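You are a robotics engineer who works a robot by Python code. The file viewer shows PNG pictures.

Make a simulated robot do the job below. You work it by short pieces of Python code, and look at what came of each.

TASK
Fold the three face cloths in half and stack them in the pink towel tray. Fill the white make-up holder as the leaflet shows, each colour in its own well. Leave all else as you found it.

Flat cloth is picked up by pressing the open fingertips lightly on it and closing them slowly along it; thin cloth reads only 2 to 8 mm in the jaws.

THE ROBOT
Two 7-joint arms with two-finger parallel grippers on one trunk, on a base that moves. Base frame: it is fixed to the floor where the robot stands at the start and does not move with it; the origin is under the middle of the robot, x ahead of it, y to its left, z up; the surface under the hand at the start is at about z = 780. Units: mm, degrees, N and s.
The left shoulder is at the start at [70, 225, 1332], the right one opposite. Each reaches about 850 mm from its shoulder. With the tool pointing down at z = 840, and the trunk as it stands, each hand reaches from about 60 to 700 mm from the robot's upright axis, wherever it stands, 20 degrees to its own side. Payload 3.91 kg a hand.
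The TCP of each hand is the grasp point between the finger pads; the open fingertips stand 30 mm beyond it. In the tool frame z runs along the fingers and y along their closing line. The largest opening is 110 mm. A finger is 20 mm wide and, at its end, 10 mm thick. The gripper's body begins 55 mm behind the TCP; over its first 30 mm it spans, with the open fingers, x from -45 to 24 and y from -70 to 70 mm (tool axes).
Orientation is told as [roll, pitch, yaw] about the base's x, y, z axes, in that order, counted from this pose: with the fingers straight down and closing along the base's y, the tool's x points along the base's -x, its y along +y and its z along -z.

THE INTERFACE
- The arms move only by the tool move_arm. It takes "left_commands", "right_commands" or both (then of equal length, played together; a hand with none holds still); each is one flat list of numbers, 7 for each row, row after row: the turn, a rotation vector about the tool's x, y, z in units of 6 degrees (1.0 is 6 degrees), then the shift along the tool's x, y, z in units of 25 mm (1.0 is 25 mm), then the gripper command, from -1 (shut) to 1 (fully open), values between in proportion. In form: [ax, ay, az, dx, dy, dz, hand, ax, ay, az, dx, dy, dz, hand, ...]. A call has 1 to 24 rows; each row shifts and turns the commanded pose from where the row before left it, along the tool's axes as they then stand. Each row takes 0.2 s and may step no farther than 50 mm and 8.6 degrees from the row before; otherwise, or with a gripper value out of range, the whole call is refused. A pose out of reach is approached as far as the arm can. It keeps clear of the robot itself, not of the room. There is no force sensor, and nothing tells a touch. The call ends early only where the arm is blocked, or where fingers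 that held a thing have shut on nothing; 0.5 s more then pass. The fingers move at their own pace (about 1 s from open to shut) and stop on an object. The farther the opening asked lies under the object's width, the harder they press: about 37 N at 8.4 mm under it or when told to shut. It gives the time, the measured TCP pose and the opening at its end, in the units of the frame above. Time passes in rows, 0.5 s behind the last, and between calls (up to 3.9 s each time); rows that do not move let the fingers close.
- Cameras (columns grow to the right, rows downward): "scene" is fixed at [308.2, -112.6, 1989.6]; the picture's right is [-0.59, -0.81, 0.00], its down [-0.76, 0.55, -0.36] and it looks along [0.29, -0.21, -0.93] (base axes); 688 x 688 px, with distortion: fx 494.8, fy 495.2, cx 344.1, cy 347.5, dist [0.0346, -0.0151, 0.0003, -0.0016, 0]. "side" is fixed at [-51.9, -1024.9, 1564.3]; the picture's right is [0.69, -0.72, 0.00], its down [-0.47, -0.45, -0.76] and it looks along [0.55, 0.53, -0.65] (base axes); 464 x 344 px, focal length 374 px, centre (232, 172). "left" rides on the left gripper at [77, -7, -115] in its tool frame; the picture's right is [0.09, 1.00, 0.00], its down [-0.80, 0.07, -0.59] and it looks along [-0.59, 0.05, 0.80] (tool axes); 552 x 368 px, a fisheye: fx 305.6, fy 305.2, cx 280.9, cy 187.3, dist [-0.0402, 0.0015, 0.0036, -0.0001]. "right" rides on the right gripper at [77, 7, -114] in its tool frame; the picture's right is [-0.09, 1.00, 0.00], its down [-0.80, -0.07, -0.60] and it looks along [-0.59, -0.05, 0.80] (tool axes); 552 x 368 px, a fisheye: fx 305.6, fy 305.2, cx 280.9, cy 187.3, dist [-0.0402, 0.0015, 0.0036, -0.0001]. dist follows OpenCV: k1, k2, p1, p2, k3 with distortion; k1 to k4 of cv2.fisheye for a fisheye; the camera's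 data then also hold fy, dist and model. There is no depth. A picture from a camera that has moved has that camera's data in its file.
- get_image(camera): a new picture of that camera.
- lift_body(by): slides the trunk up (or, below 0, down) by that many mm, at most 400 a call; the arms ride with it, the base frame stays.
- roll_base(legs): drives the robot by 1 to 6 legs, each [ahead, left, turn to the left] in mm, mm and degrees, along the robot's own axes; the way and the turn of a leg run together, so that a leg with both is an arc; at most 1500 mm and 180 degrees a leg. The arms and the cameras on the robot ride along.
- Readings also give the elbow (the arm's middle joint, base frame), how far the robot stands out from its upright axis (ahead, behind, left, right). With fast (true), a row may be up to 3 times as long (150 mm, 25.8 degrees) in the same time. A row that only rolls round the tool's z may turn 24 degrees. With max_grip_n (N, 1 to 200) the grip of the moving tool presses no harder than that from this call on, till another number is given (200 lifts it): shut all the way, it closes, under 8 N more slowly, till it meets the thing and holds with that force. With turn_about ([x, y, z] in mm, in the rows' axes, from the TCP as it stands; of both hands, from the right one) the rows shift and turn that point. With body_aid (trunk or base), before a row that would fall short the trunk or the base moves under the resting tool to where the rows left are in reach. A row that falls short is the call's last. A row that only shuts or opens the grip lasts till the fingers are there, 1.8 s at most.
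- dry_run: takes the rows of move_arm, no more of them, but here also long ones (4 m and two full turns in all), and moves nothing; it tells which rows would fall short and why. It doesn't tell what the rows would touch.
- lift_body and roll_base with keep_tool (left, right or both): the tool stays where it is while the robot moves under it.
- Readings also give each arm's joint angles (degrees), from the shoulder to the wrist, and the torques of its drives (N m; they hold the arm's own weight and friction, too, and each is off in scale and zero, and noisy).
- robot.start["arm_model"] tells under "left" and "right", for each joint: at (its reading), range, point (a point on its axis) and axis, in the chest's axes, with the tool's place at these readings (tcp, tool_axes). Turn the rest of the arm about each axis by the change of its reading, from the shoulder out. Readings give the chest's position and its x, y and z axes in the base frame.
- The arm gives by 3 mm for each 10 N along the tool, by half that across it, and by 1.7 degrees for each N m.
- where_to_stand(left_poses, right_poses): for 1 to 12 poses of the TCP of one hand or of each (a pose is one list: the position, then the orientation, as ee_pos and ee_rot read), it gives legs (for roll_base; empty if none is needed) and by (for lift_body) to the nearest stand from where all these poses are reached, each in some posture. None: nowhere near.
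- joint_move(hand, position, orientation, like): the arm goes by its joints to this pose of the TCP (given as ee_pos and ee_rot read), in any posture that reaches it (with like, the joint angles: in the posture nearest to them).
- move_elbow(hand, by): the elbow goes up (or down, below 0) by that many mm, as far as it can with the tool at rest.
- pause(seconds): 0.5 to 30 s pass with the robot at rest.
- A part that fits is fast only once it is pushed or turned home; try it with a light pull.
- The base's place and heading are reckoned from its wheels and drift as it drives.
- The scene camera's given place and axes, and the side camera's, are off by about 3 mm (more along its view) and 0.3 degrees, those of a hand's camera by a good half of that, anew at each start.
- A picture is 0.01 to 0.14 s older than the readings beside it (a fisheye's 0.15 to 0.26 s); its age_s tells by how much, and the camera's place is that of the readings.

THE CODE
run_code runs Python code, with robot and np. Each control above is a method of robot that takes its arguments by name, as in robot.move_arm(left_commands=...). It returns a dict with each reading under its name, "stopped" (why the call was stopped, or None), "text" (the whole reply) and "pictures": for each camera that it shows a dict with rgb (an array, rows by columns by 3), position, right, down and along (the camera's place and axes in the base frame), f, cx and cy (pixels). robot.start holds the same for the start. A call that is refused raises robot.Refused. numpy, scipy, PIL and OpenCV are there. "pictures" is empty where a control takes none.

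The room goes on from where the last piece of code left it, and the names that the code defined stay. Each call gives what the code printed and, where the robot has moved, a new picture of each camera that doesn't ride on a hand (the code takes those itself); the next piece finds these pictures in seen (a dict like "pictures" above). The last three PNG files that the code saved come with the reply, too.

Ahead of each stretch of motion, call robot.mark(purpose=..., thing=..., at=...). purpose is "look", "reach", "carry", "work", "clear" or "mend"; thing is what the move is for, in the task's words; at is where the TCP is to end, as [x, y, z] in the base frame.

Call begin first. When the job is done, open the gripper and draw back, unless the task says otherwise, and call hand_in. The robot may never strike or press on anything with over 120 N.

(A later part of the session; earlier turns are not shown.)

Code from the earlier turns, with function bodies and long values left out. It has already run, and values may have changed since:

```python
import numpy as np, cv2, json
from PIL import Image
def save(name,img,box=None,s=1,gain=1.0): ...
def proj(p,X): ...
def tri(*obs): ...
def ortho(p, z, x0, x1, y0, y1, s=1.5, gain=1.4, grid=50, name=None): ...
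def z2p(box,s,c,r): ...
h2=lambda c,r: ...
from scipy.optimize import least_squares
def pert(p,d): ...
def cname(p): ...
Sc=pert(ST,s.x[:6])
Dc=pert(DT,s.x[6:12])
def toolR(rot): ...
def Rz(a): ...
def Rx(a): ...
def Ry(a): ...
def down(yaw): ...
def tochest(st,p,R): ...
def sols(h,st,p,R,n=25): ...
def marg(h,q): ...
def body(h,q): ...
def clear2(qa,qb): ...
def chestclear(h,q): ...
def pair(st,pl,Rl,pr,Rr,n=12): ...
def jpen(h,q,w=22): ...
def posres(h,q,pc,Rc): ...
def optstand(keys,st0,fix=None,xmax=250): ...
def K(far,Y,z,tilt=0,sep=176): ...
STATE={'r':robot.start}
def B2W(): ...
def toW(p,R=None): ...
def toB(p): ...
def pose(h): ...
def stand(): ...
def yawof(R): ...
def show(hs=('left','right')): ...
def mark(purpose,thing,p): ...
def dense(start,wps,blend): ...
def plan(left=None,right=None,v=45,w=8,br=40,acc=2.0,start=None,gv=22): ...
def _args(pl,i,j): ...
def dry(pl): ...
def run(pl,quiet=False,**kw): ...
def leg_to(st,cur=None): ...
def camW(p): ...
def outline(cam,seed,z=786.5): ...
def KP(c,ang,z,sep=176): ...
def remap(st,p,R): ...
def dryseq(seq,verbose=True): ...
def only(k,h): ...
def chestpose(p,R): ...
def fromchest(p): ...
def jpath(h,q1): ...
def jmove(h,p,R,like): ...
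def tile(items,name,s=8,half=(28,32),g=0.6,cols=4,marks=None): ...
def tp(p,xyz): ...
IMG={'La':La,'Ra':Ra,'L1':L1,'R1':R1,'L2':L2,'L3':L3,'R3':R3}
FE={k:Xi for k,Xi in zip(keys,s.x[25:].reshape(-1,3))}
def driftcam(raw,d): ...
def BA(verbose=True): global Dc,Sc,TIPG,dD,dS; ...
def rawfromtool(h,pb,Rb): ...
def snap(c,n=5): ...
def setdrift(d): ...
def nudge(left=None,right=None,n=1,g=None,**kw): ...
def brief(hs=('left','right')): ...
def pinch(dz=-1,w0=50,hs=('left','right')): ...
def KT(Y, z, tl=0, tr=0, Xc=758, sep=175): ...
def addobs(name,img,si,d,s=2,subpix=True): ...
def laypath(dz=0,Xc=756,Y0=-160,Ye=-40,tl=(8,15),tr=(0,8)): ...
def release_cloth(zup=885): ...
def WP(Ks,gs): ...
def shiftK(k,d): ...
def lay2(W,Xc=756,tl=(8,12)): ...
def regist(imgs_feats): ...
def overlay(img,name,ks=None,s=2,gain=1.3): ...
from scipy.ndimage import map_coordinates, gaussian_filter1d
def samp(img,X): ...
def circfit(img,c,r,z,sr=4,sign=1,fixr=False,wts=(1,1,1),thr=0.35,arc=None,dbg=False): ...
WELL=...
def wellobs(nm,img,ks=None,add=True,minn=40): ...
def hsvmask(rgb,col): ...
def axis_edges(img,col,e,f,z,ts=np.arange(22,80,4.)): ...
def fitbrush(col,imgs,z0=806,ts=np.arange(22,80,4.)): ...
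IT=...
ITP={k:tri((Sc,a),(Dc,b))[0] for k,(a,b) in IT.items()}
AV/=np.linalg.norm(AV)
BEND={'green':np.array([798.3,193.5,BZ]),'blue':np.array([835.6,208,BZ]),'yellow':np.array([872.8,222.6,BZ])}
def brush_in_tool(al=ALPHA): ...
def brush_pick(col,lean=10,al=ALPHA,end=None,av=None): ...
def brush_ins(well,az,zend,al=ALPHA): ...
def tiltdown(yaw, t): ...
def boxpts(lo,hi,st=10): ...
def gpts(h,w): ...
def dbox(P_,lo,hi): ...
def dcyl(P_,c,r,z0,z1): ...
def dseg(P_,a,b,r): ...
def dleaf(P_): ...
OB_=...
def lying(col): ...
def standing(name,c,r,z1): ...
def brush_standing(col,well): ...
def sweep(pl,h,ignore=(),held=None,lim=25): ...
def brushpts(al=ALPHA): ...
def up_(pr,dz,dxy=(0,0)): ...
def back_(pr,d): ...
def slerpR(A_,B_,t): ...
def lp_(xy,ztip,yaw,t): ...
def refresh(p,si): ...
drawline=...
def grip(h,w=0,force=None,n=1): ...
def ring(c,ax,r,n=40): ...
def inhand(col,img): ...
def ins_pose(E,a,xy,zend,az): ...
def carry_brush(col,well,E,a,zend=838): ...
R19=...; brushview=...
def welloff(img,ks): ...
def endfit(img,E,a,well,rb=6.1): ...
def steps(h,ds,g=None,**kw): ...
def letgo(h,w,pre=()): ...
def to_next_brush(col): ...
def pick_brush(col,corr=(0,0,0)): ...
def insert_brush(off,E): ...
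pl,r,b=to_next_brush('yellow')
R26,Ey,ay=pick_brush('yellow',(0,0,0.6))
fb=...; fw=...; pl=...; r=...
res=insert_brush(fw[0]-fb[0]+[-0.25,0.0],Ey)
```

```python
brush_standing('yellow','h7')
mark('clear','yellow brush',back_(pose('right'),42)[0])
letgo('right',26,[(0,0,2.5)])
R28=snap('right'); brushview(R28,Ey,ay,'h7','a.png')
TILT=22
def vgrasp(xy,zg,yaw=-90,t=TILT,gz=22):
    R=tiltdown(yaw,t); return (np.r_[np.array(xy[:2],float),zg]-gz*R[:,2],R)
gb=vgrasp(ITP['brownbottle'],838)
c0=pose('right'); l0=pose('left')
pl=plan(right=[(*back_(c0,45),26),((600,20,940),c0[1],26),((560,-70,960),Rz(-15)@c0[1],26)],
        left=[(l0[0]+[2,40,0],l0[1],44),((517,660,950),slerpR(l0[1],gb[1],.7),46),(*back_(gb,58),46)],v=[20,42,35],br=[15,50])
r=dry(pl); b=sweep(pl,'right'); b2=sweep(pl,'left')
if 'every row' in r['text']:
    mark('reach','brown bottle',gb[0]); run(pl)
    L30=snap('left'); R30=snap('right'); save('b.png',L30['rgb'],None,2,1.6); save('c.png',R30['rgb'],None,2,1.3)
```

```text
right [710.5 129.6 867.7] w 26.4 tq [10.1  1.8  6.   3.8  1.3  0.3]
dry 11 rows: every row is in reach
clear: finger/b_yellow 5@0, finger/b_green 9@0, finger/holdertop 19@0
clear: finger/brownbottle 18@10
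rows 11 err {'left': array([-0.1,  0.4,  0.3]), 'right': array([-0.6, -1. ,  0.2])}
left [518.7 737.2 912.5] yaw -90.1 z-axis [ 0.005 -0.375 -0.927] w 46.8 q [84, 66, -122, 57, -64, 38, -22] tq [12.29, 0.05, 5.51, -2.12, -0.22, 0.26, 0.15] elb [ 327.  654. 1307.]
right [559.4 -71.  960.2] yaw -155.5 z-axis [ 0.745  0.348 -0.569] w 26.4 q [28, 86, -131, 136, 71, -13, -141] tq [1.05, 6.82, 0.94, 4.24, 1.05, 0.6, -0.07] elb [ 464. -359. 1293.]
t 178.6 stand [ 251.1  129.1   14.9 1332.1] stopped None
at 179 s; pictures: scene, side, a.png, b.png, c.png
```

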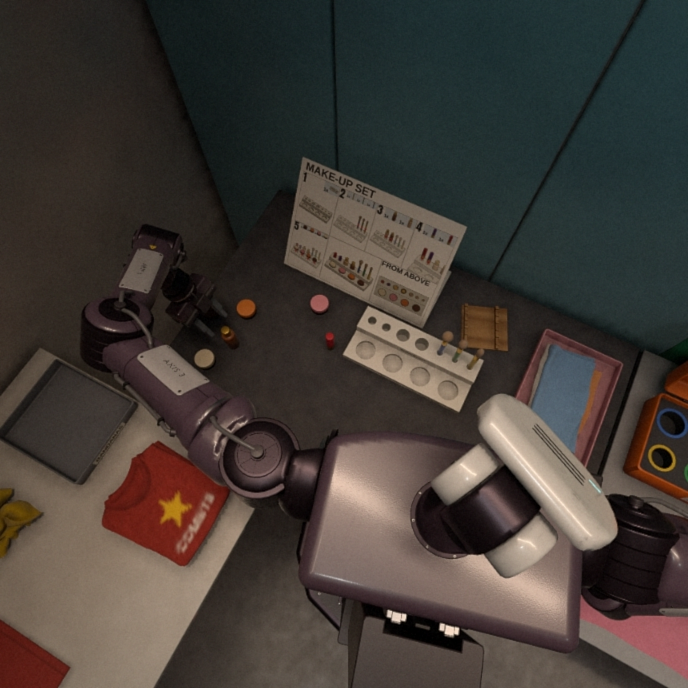

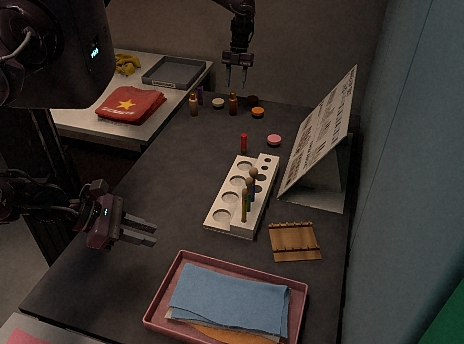

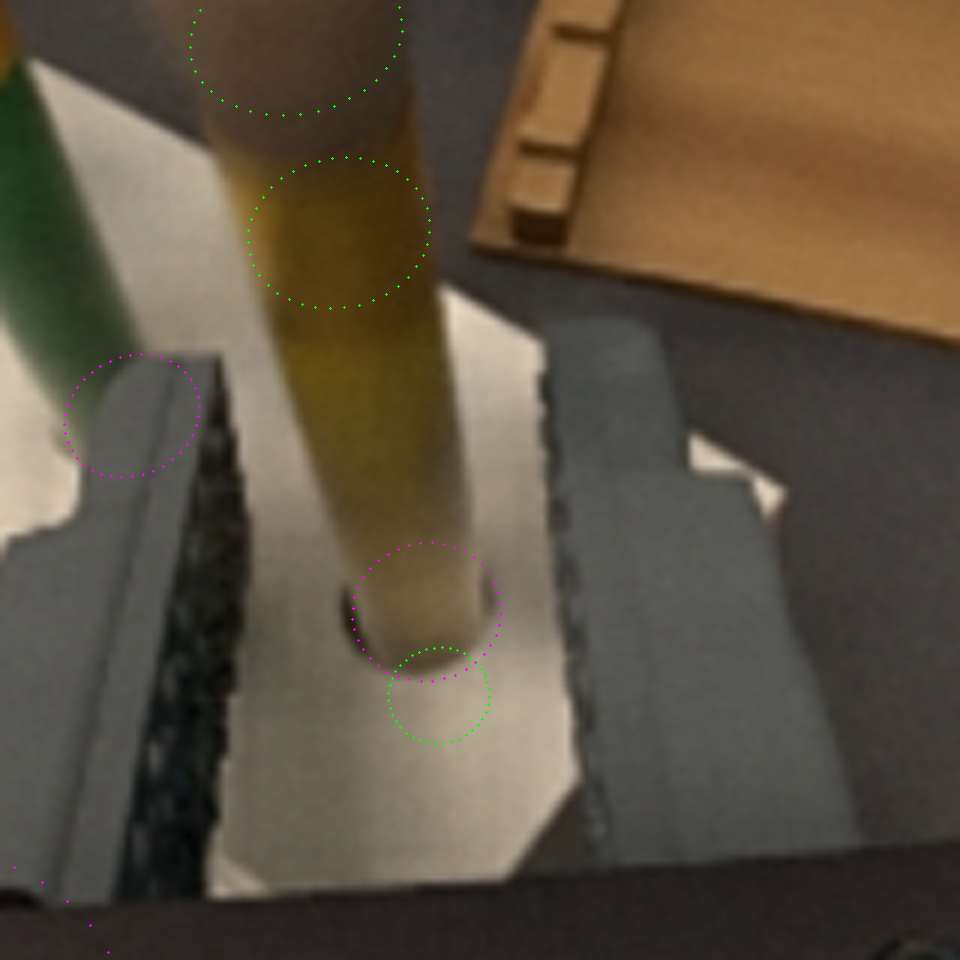

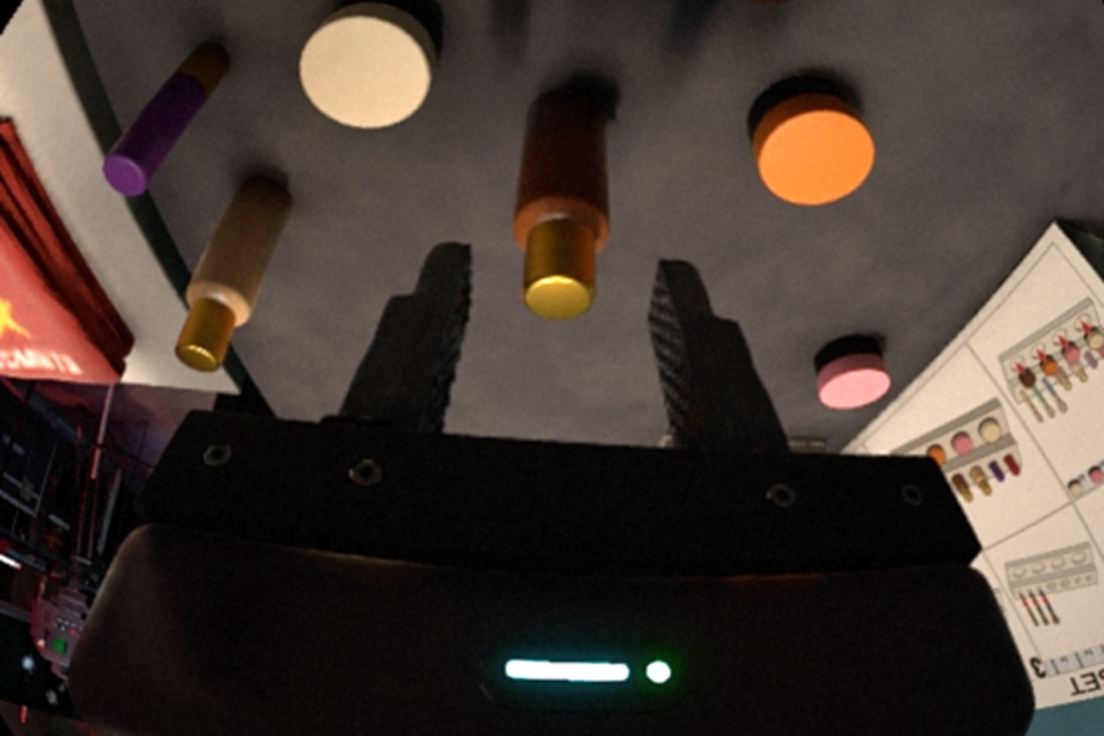

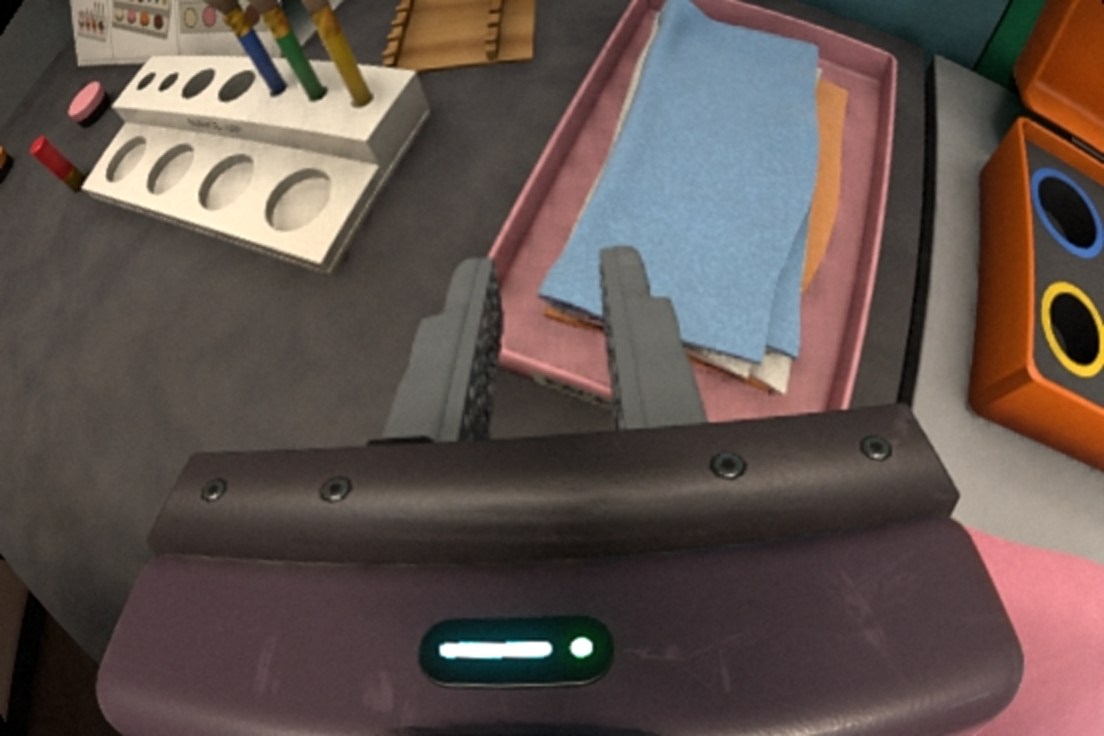

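```python
R30=snap('right'); Sn=snap('scene',8); Dn=snap('side',8)
pts=[];ex=[]
for w in('h5','h6','h7'):
    ex.append(ring(np.r_[FE[w][:2],888.5],[0,0,1],6.3)); ex.append(ring(FE[w],[0,0,1],7.5))
drawline(R30,np.vstack(ex),'a.png',9,(90,0,200,65),gain=1.4)
drawline(Dn,np.vstack(ex+[np.r_[FE[w][:2],943.5][None] for w in('h5','h6','h7')]),'b.png',12,(225,160,280,230),gain=1.6)
# fit tops
def topfit(name,r,imgs,zs,wts,sign=-1):
    for z in zs:
        o=[circfit(im,ITP[name],r,z,sr=4,sign=sign,wts=wts) for im in imgs]
        print(name,z,[(None if f is None else (f[0].round(1).tolist(),round(f[1],1),f[2])) for f in o])
topfit('cream',24.5,[L30,Sc,Dc],[804,806,808],(1,1,1))
topfit('orangepot',24.5,[L30,Sc,Dc],[804,806,808],(1,1,0))
topfit('pink',24.5,[L30,IMG['L15'],IMG['L2'],Sc,Dc],[804,806,808],(1,1,1))
topfit('brownpot',24.5,[Sc,Dc],[806],(1,0,-1))
b=ITP['brownbottle']; b2=ITP['beige']; pu=ITP['purple']
pts=np.vstack([ring(np.r_[q[:2],z],[0,0,1],r_) for q in(b,b2) for z,r_ in((782,15),(845,15),(871,9))]+[ring(np.r_[pu[:2],z],[0,0,1],9.5) for z in(782,857)])
drawline(L30,pts,'c.png',4,(30,0,340,200),gain=2.2)
```

```text
cream 804 [([445.7, 739.9], np.float64(24.1), 72), ([447.1, 742.1], np.float64(24.2), 60), ([444.9, 743.4], np.float64(24.1), 28)]
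cream 806 [([446.4, 741.0], np.float64(23.8), 72), ([446.8, 741.2], np.float64(24.1), 58), ([446.1, 740.2], np.float64(24.2), 32)]
cream 808 [([447.1, 742.2], np.float64(23.5), 72), ([446.4, 740.4], np.float64(24.1), 57), ([447.2, 736.8], np.float64(24.1), 36)]
orangepot 804 [([616.7, 720.5], np.float64(24.1), 72), ([615.5, 722.4], np.float64(24.0), 62), ([613.9, 724.4], np.float64(23.8), 37)]
orangepot 806 [([615.6, 721.9], np.float64(23.8), 72), ([614.8, 721.6], np.float64(23.9), 64), ([614.5, 721.6], np.float64(23.7), 29)]
orangepot 808 [([614.5, 723.3], np.float64(23.6), 72), ([614.2, 720.7], np.float64(23.9), 62), ([615.3, 718.2], np.float64(23.6), 30)]
pink 804 [([718.9, 554.1], np.float64(24.4), 48), ([718.3, 557.2], np.float64(24.1), 72), ([718.6, 556.9], np.float64(24.2), 65), ([716.6, 557.8], np.float64(23.9), 53), ([714.6, 560.2], np.float64(24.1), 43)]
pink 806 [([716.7, 557.3], np.float64(24.2), 48), ([716.7, 557.1], np.float64(23.9), 72), ([716.6, 557.5], np.float64(24.0), 64), ([715.8, 557.2], np.float64(23.9), 52), ([715.1, 557.4], np.float64(24.0), 42)]
pink 808 [([714.5, 560.4], np.float64(23.9), 50), ([715.0, 557.0], np.float64(23.8), 72), ([714.6, 558.1], np.float64(23.8), 65), ([715.0, 556.7], np.float64(23.8), 55), ([715.6, 554.6], np.float64(23.9), 41)]
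brownpot 806 [([570.5, 803.5], np.float64(24.3), 42), ([570.8, 804.0], np.float64(24.3), 46)]
at 179 s; pictures: a.png, b.png, c.png
```

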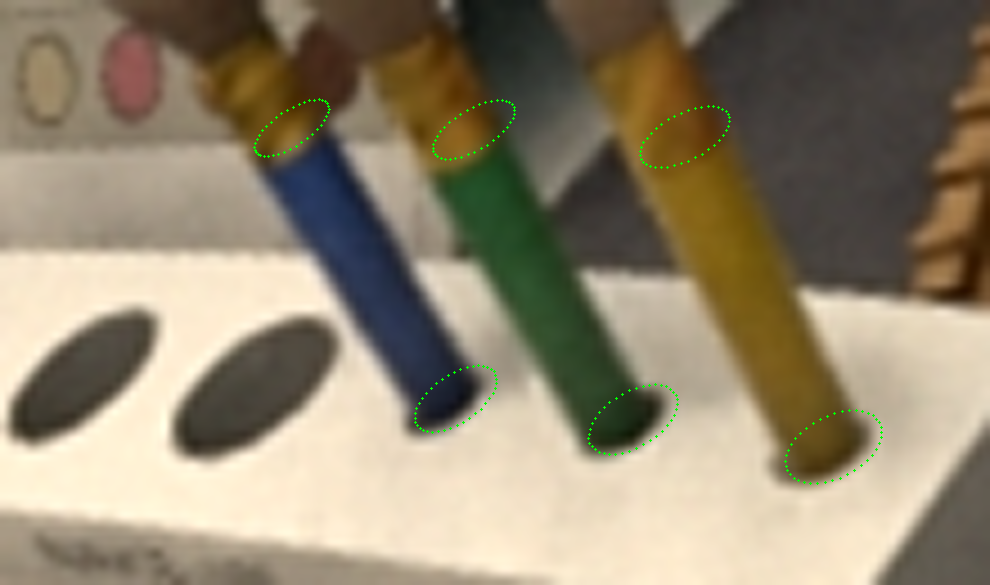

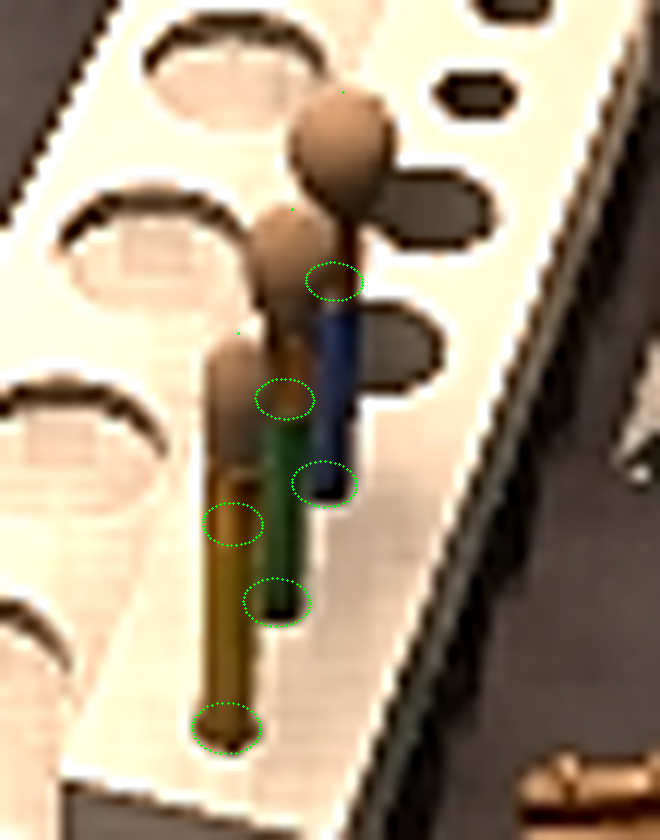

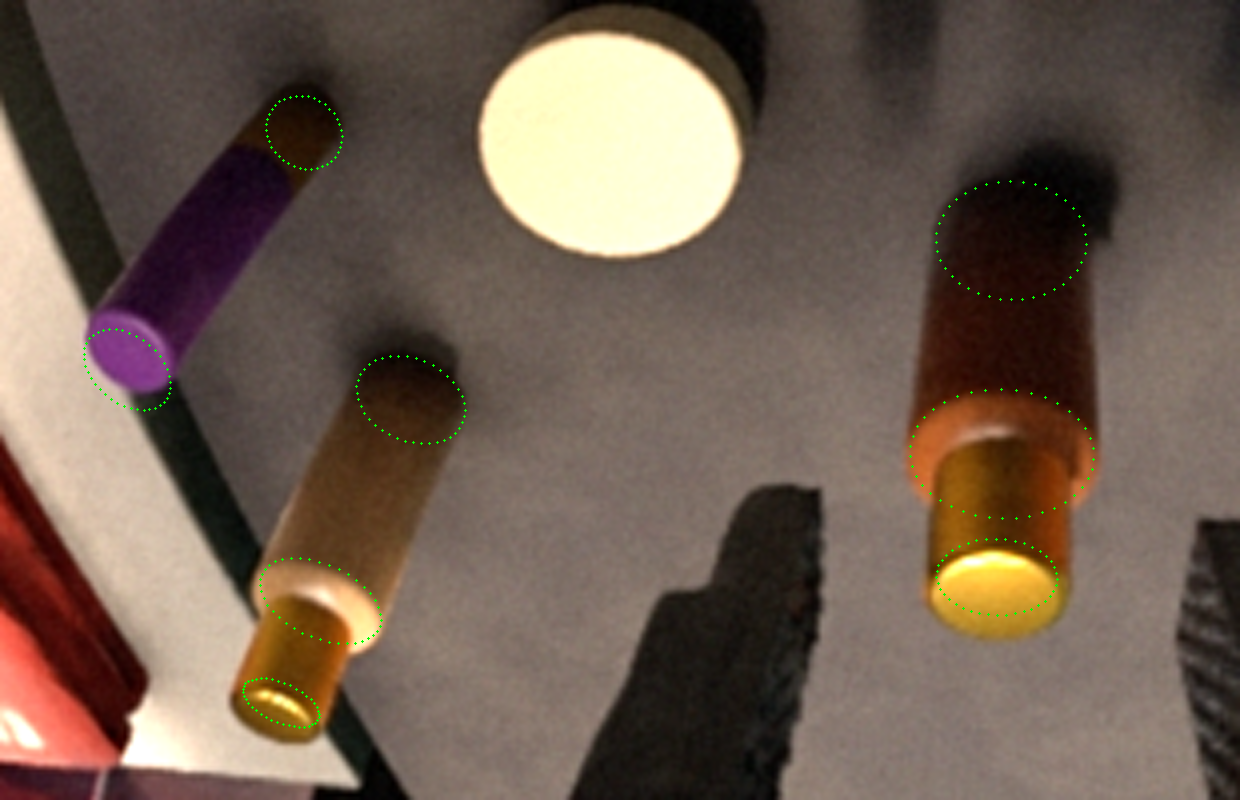

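```python
ITP['cream']=np.array([446.6,741.1,806.3]);ITP['orangepot']=np.array([615.4,722,806.3]);ITP['pink']=np.array([716.5,557.3,806.3]);ITP['brownpot']=np.array([570.8,803.8,806.3])
z4=lambda c,r:z2p((30,0),4,c,r)
def topc(img,name,r,z,wts,sign=-1):
    f=circfit(img,ITP[name],r,z,sr=4,sign=sign,wts=wts); return None if f is None else (proj(img,[*f[0],z])[0],f)
for nm,r_,uv,wts,z in(('brownbottle',9.5,z4(997,596),(1,1,0),874),('beige',9.5,z4(277,714),(1,1,-1),874),('purple',9.3,z4(129,352),(1,0,1),856)):
    t=topc(Sc,nm,r_,z,wts); t2=topc(L30,nm,r_,z,wts); print(nm,t,t2)
    print('   ',tri((L30,uv),(Sc,t[0])), tri((L30,uv),(Sc,t[0]),(Dc,IT[nm][1]))[0])
o=[(im,topc(im,'red',9.3,856,(1,0,0))) for im in(IMG['L15'],IMG['L1'],Sc,R19)]; print([t[1] for im,t in o if t]); print(tri(*[(im,t[0]) for im,t in o if t]))
tile([(Sc,proj(Sc,ITP[k])[0]) for k in('brownbottle','beige','purple','red')],'a.png',s=14,half=(12,12),marks=[[topc(Sc,k,9.4,z,w)[0]] for k,z,w in(('brownbottle',874,(1,1,0)),('beige',874,(1,1,-1)),('purple',856,(1,0,1)),('red',856,(1,0,0)))])
```

```text
brownbottle (array([224.92161635, 329.83654934]), (array([518.49143226, 705.24595945]), np.float64(9.250541662419028), 39)) (array([278.33578589, 148.15864587]), (array([518.72172113, 706.58875242]), np.float64(9.229066819389399), 34))
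    (array([518.8524133 , 705.47259229, 873.35464525]), [array([-0.4, -0.1]), array([ 0.1, -0.1])]) [518.96415286 705.22417107 872.72920273]
beige (array([209.27856482, 389.45127847]), (array([375.10409794, 656.59656416]), np.float64(9.430829559538076), 51)) (array([ 99.98160387, 179.99923463]), (array([376.0150228 , 655.38513449]), np.float64(10.900779105619868), 18))
    (array([375.17372879, 656.85127369, 873.15704027]), [array([-0.1, -0. ]), array([0., 0.])]) [375.50076736 656.80131457 872.27392522]
purple (array([180.55792415, 378.16444651]), (array([369.51783362, 739.03233699]), np.float64(9.208674172738652), 51)) (array([61.52760189, 87.88397962]), (array([371.26723967, 740.70966788]), np.float64(9.3289135755209), 45))
    (array([369.74984719, 739.62324711, 854.32016741]), [array([-0.2, -0.1]), array([0.1, 0. ])]) [369.90548265 739.85464553 855.29928892]
[(array([627.05341079, 477.96454851]), np.float64(9.549459907345248), 70), (array([626.50769239, 477.10374589]), np.float64(9.769543039037384), 63), (array([626.94540425, 477.34156004]), np.float64(9.346788758667497), 53), (array([627.56154392, 475.05225524]), np.float64(9.814703029451156), 56)]
(array([627.42118711, 477.55071631, 854.74903716]), [array([-0.4, -0. ]), array([ 0. , -0.1]), array([ 0., -0.]), array([-0. , -0.3])])
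at 179 s; pictures: a.png
```

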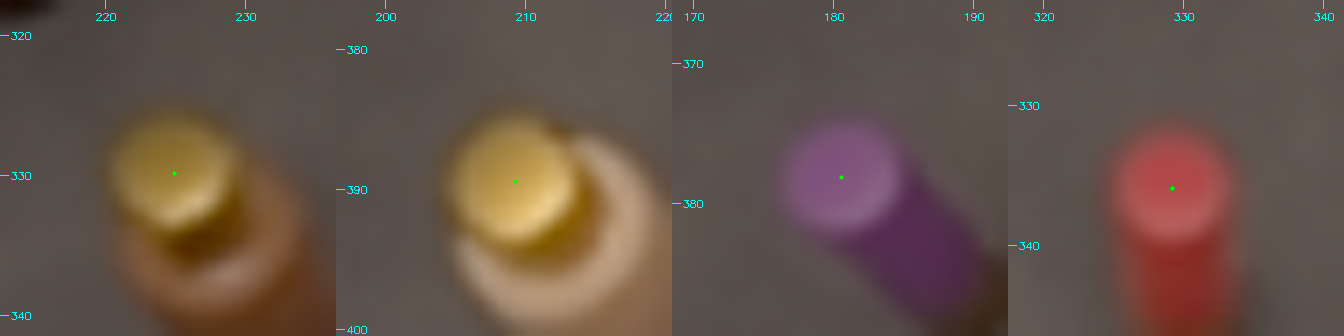

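```python
ITP.update({'brownbottle':np.array([518.9,705.6,873.3]),'beige':np.array([375.2,656.9,873.2]),'purple':np.array([369.8,739.7,854.6]),'red':np.array([627.4,477.6,854.7])})
RAD={'red':9.5,'purple':9.5,'beige':15,'brownbottle':15}
for k,p in ITP.items(): standing(k,p,RAD.get(k,24),p[2]+0.5)
ZTAB=781.7
def heldpts(E,up,r,hgt):
    return np.vstack([ring(E+up*t,up,r,12) for t in np.linspace(0,hgt,5)])
def pick_up(name,g,w,force=15,v=(14,9),pre=16):
    pl=plan(left=[(*back_(g,pre),w),(*g,w)],v=list(v),br=0); sweep(pl,'left',lim=12); run(pl,quiet=True)
    grip('left',0,force); p,R=pose('left'); E=R.T@(np.r_[ITP[name][:2],ZTAB]-p); print('E',E.round(1)); E[1]=0; return E,R.T@[0,0,1.],R
def carry_to(name,well,E,upv,R,zhover,zhigh,vias=(),Rend=None,v=42):
    Rend=R if Rend is None else Rend
    cur=pose('left'); fin=(np.r_[FE[well][:2],zhover]-Rend@E,Rend); dz=zhigh-ZTAB
    wp=[(*up_(cur,dz),0)]+[(np.r_[q[:2],q[2]]-R@E,slerpR(R,Rend,q[3] if len(q)>3 else 1),0) for q in vias]+[(*up_(fin,max(14,(vias[-1][2] if vias else zhigh)-zhover)),0),(*fin,0)]
    pl=plan(left=wp,v=[26]+[v]*(len(vias)+1)+[13],br=[min(40,dz*.5)]+[60]*len(vias)+[22]); r=dry(pl)
    b=sweep(pl,'left',ignore=(name,),held=(STATE['r']['left_width'],heldpts(E,upv,RAD.get(name,24),ITP[name][2]-ZTAB)),lim=20)
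    return pl,r,b,fin
def itemview(img,E,upv,name,fn,box=(190,20,380,230),s=5,gain=1.3):
    p,R=img['tool']; e=p+R@E; u=R@upv; r_=RAD.get(name,23)
    drawline(img,np.vstack([ring(e,u,r_),ring(e+u*(ITP[name][2]-ZTAB),u,9.5 if name in RAD else 24)]),fn,s,box,gain=gain,extra=np.vstack([ring(FE[k],[0,0,1],WELL[k][2]) for k in WELL]))
gb=vgrasp(ITP['brownbottle'],836)
E1,U1,Rg=pick_up('brownbottle',gb,46)
L31=snap('left'); itemview(L31,E1,U1,'brownbottle','a.png',gain=2.2)
if 27<STATE['r']['left_width']<32:
    pl,r,b,fin=carry_to('brownbottle','h4',E1,U1,Rg,835,872,vias=[(640,440,874),(705,310,856)])
    if 'every row' in r['text'] and min(v_[0] for k,v_ in b.items() if k!=('held','table'))>5:
        mark('carry','brown bottle',up_(fin,-47)[0]); run(pl); del OB_['brownbottle']
        L32=snap('left'); itemview(L32,E1,U1,'brownbottle','b.png'); save('c.png',L32['rgb'],None,2,1.3); welloff(L32,['h1','h2','h3','p1','p2','p3'])
```

```text
clear: finger/brownbottle 8@2
left [518.  713.8 856.7] w 31.2 tq [11.7  2.2  5.1 -2.4 -0.3  0.3]
E [20.5  1.1 72.6]
dry 19 rows: every row is in reach
clear: held/table 3@0, held/holdertop 10@18, held/red 18@10
rows 19 err {'left': array([-0.2, -0.5, -0.4])}
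left [725.5 276.8 909.6] yaw -89.8 z-axis [-0.004 -0.371 -0.928] w 31.2 q [78, 23, -105, 77, -55, 10, 40] tq [17.24, -1.6, 8.35, 1.33, 0.53, 0.38, 0.06] elb [ 505.  528. 1266.]
t 186.5 stand [ 251.1  129.1   14.9 1331.2] stopped None
h3 [-1.   1.7] 24 | p2 [-0.76  1.55] 28 | p3 [-0.86  1.81] 51 |
at 187 s; pictures: scene, side, a.png, b.png, c.png
```

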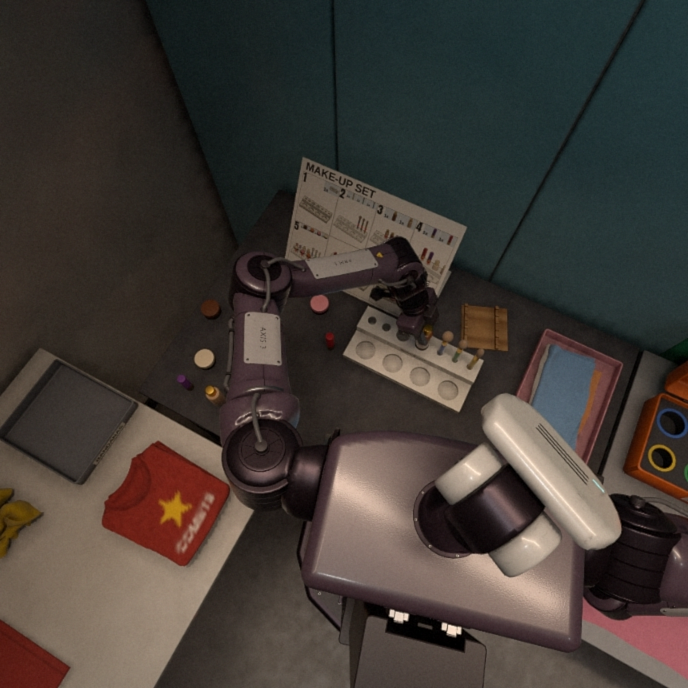

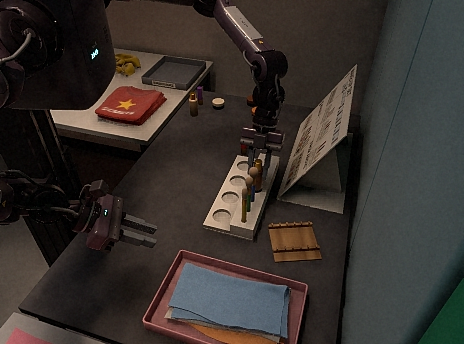

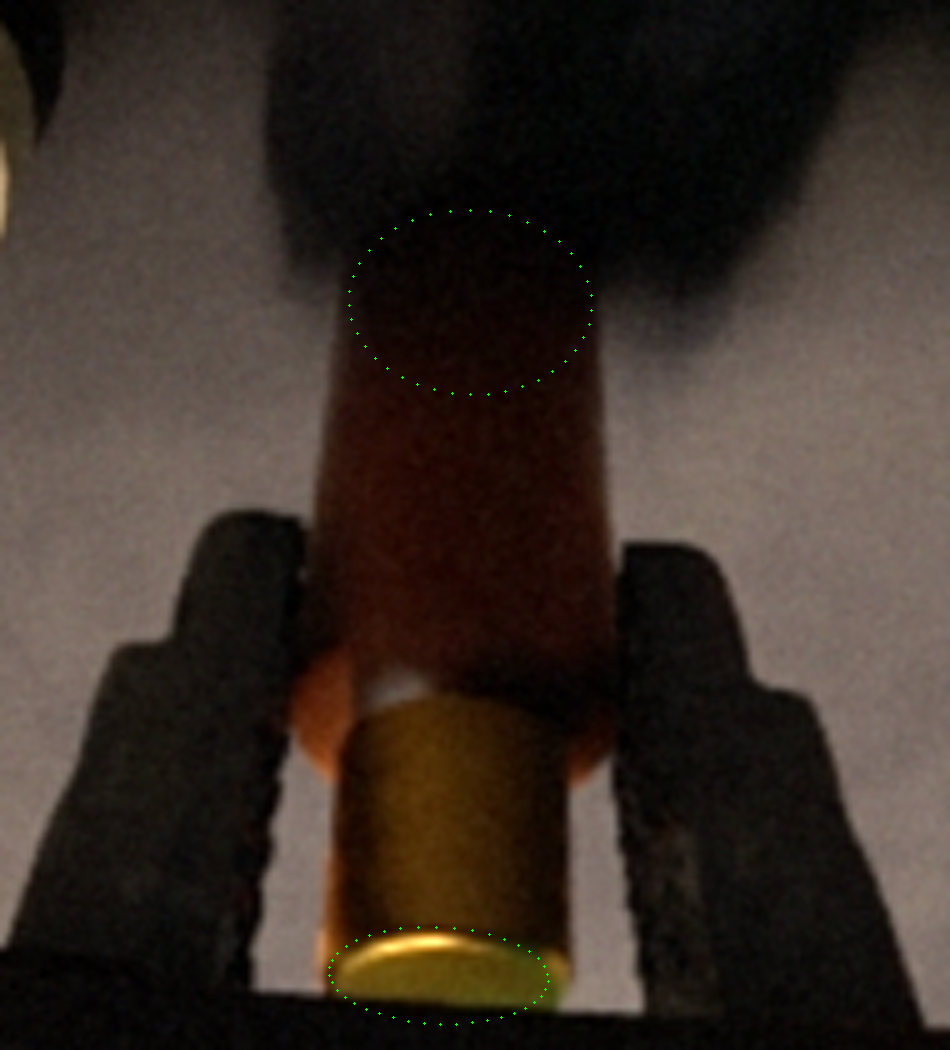

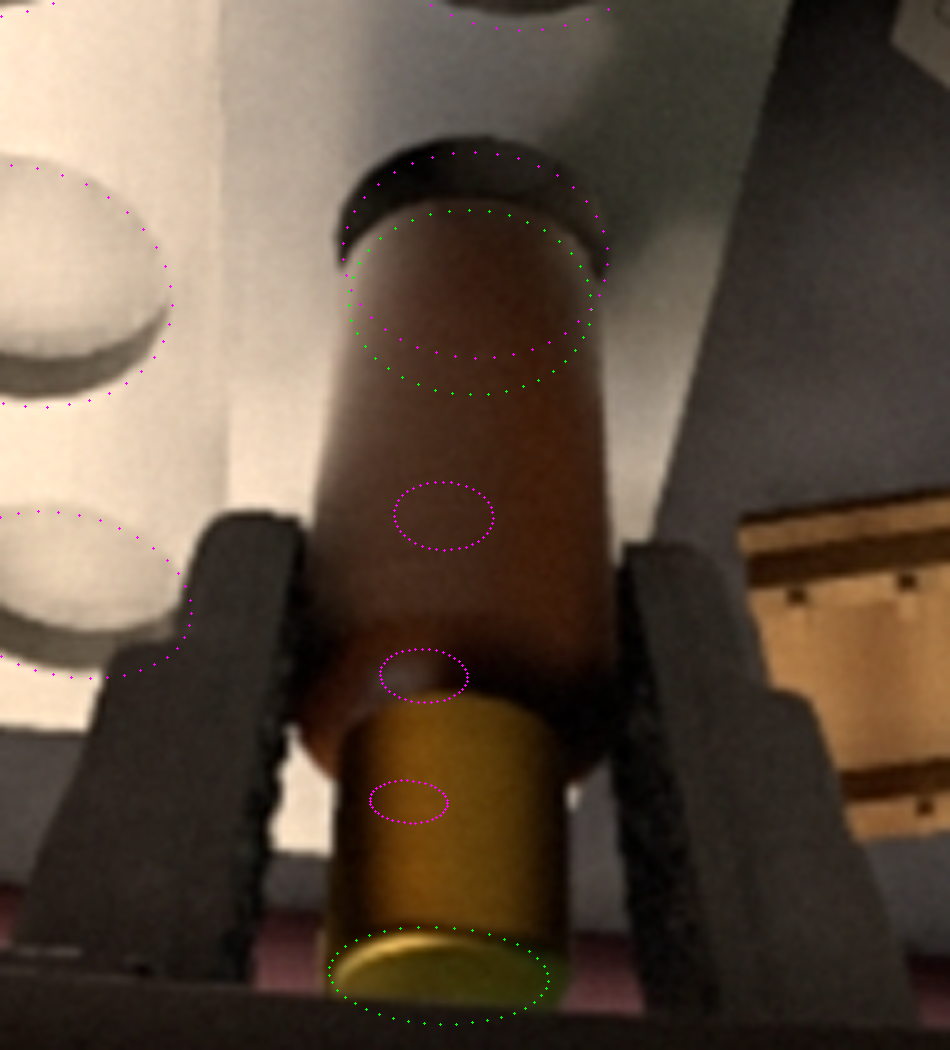

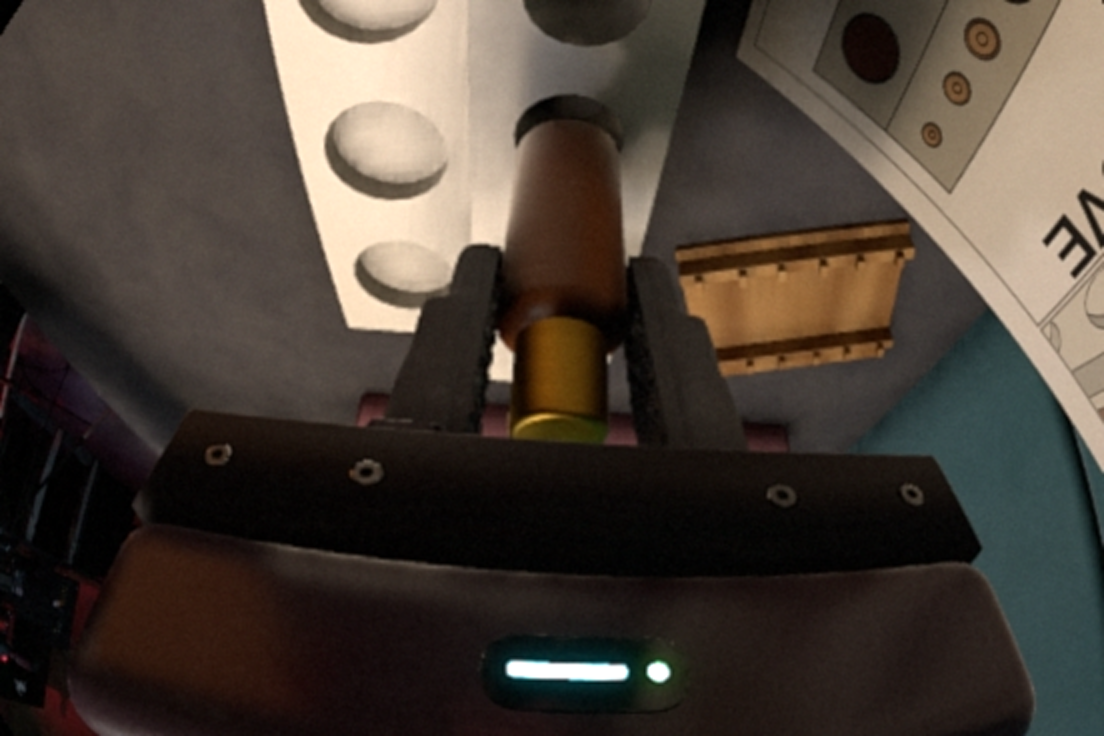

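```python
def edgepts(img,c,r,z,arc=None,sign=1,sr=3.5,wts=(1,1,1),thr=0.3):
    an=np.linspace(0,2*np.pi,72,endpoint=False) if arc is None else np.radians(np.linspace(*arc,50)); U=np.c_[np.cos(an),np.sin(an)]; c=np.array(c[:2],float)
    rr=np.arange(r-sr,r+sr,0.1); X=np.concatenate([c+U[:,None,:]*rr[None,:,None],np.full((len(an),len(rr),1),z)],-1)
    g=samp(img,X)@np.array(wts,float)/np.abs(wts).sum(); ok=~np.isnan(g).any(1); dg=sign*gaussian_filter1d(np.nan_to_num(g),4,axis=1,order=1); k=dg.argmax(1); st=dg.max(1)
    ok&=(k>3)&(k<len(rr)-4)
    if ok.sum()<5: return np.zeros((0,3))
    ok&=st>thr*np.percentile(st[ok],80); return X[np.arange(len(an)),k][ok]
def holderfit(img,spec,zsig=1.0):
    Es=[]
    for k,arc in spec.items():
        r_=WELL[k][2]+(0.25 if k[0]=='p' else -0.05); P_=edgepts(img,FE[k],r_,FE[k][2],arc); Es.append((k,r_,P_-img['position']))
    def f(d,tag=False):
        out=[]
        for k,r_,Dv in Es:
            Pq=img['position']+Dv*((FE[k][2]+d[2]-img['position'][2])/Dv[:,2])[:,None]; out.append((np.linalg.norm(Pq[:,:2]-FE[k][:2]-d[:2],axis=1)-r_)/0.3*0.35)
        return out if tag else np.concatenate(out+[[d[2]/zsig*0.5]])
    s_=least_squares(f,np.zeros(3),loss='cauchy',f_scale=0.4); print('holder shift',s_.x.round(2),{e[0]:(len(o),int((np.abs(o)<0.5).sum())) for e,o in zip(Es,f(s_.x,True))}); return s_.x
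def rimfit(img,E,r_,half=70,sign=-1,sr=3,wts=(1,1,1)):
    p,R=img['tool']; e=p+R@E; azc=np.degrees(np.arctan2(*(img['position']-e)[1::-1]))
    f=circfit(img,e,r_,e[2],sr=sr,fixr=True,sign=sign,arc=(azc-half,azc+half),thr=0.2,wts=wts); print('model bottom',e.round(2),'seen',f); return np.r_[f[0],e[2]]
def wellarc(img,k,dz=0,half=75):
    azc=np.degrees(np.arctan2(*(img['position']-FE[k])[1::-1])); f=circfit(img,FE[k],WELL[k][2]-0.05,FE[k][2]+dz,sr=4,fixr=True,arc=(azc-half,azc+half),thr=0.2); print('well',k,FE[k].round(2),'seen',f); return np.r_[f[0],FE[k][2]+dz]
dh=holderfit(L32,{'h3':None,'h4':(10,170),'p2':None,'p3':None,'p4':None})
bt=rimfit(L32,E1,15.8); wl=wellarc(L32,'h4',dh[2]); print('off',(wl-bt).round(2))
drawline(L32,ring(bt,[0,0,1],15.8,80),'a.png',12,(245,38,325,105),gain=1.8,extra=ring(wl,[0,0,1],17,80))
R32=snap('right',8); welloff(R32,['h1','h2','h3','p1','p2','p3','p4']); p,R=L32['tool']
drawline(R32,np.vstack([ring(bt,[0,0,1],16,80),ring(bt+[0,0,30],[0,0,1],16,80)]),'b.png',12,(70,0,160,70),gain=1.3,extra=np.vstack([ring(wl,[0,0,1],17,80),ring(FE['h3']+dh,[0,0,1],17,80)]))
```

```text
holder shift [-0.99  1.41 -0.6 ] {'h3': (26, 26), 'h4': (30, 21), 'p2': (30, 29), 'p3': (54, 47), 'p4': (36, 32)}
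model bottom [725.12 268.89 834.58] seen (array([724.87898079, 269.95696252]), 15.8, 56)
well h4 [725.46 269.08 824.77] seen (array([724.84906487, 271.08502919]), 16.95, 41)
off [ -0.03   1.13 -10.41]
h1 [-1.93  1.32] 29 | h2 [-1.85  1.61] 32 | h3 [-1.1   2.26] 23 | p1 [-1.22  2.18] 28 | p2 [-1.24  2.26] 39 | p3 [-1.18  1.71] 39 | p4 [-1.07  1.99] 44 |
at 187 s; pictures: a.png, b.png
```

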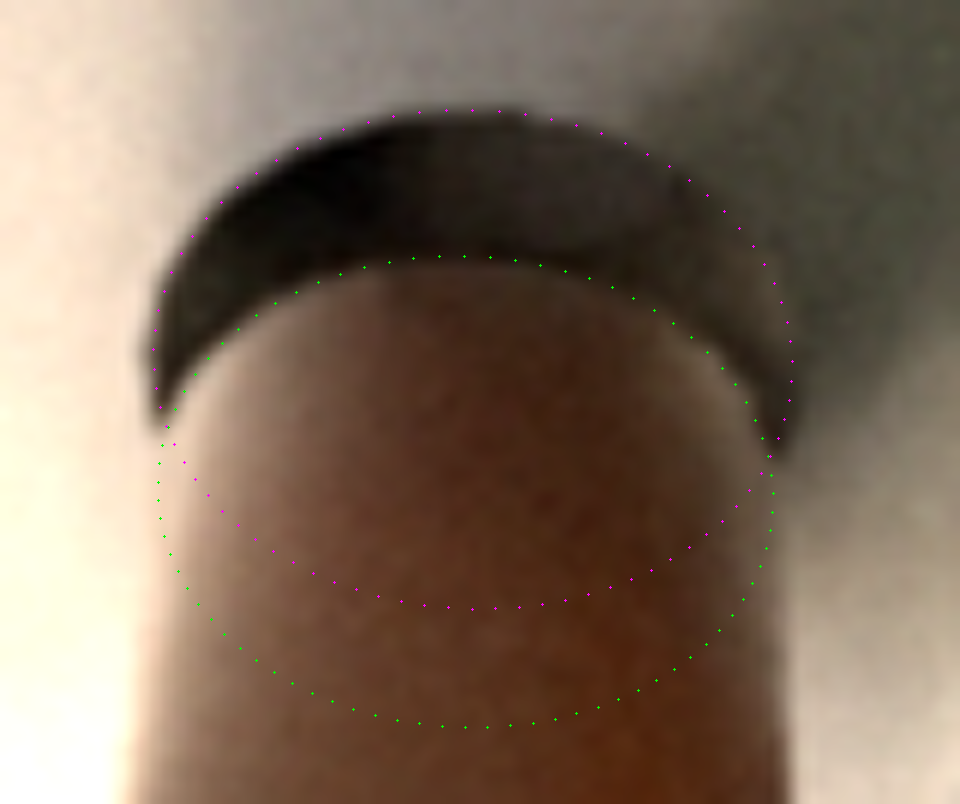

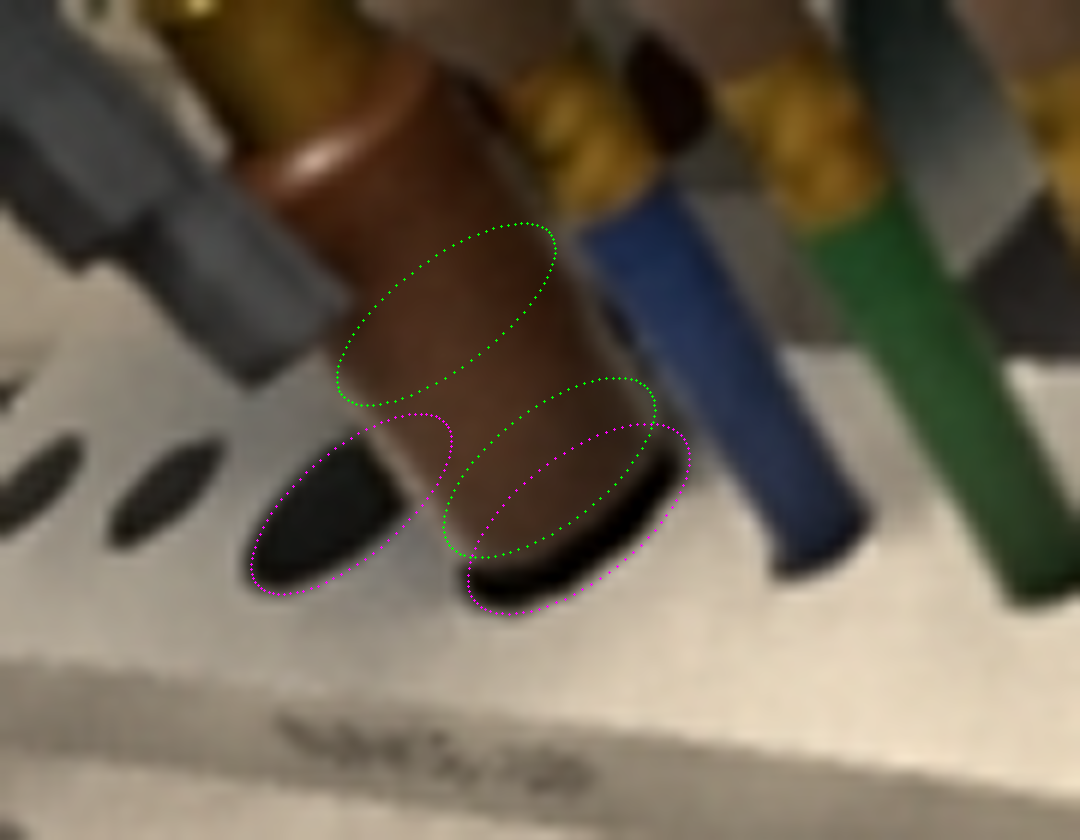

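```python
def shifted(img,d): q=dict(img); q['position']=img['position']-d; return q
def relfit(imgs,e,well,rb,rw=None,verbose=True,signs=None,half=65,wtsb=(1,1,1)):
    # per camera: rays of the well's near rim and of the item's bottom rim; unknown: item's bottom centre relative to the well
    rw=WELL[well][2] if rw is None else rw; data=[]
    for i,img in enumerate(imgs):
        azc=np.degrees(np.arctan2(*(img['position']-FE[well])[1::-1])); arc=(azc-half,azc+half)
        fw=circfit(img,FE[well],rw,FE[well][2],sr=4,fixr=True,arc=arc,thr=0.2); c2=shifted(img,np.r_[fw[0]-FE[well][:2],0])
        fb=circfit(c2,e,rb,e[2],sr=5,fixr=True,sign=-1 if signs is None else signs[i],arc=arc,thr=0.2,wts=wtsb)
        if verbose: print(' cam',i,'well shift',(fw[0]-FE[well][:2]).round(2),fw[2],'bottom at z',e[2].round(1),fb[0].round(2),fb[2])
        data.append((c2,proj(c2,np.r_[fb[0],e[2]])[0]))
    X,er=tri(*data); print(' bottom',X.round(2),'well-bottom',(FE[well]-X).round(2),er); return X,data
X,data=relfit([L32,R32],bt,'h4',15.8)
drawline(data[1][0],ring(X,[0,0,1],15.8,80),'b.png',14,(95,20,145,60),gain=1.6,extra=ring(FE['h4'],[0,0,1],17,80))
```

```text
cam 0 well shift [-0.5   2.33] 43 bottom at z 834.6 [725.41 267.64] 57
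 cam 1 well shift [-0.98  2.74] 33 bottom at z 834.6 [724.01 263.23] 34
 bottom [725.53 266.09 832.62] well-bottom [-0.07  3.   -7.85] [array([0.1, 0. ]), array([-0.,  0.])]
at 187 s; pictures: b.png
```

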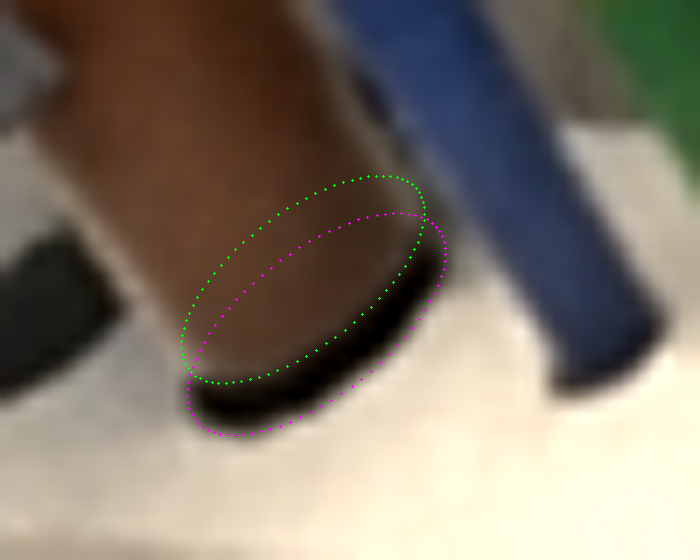

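```python
steps('left',[(-0.05,2.7,-2),(0,0,-3),(0,0,-3),(0,0,-3),(0,0,-3)])
L33=snap('left'); itemview(L33,E1,U1,'brownbottle','a.png'); R33=snap('right'); save('b.png',R33['rgb'],(70,0,160,70),10,1.4)
```

```text
moved [ 0.  1. -8.] asked [ -0.    2.7 -14. ]  left [725.5 277.8 901.6] w 31.2 tq [12.   0.2  4.  -0.9 -0.2 -0.7]
at 188 s; pictures: scene, side, a.png, b.png
```

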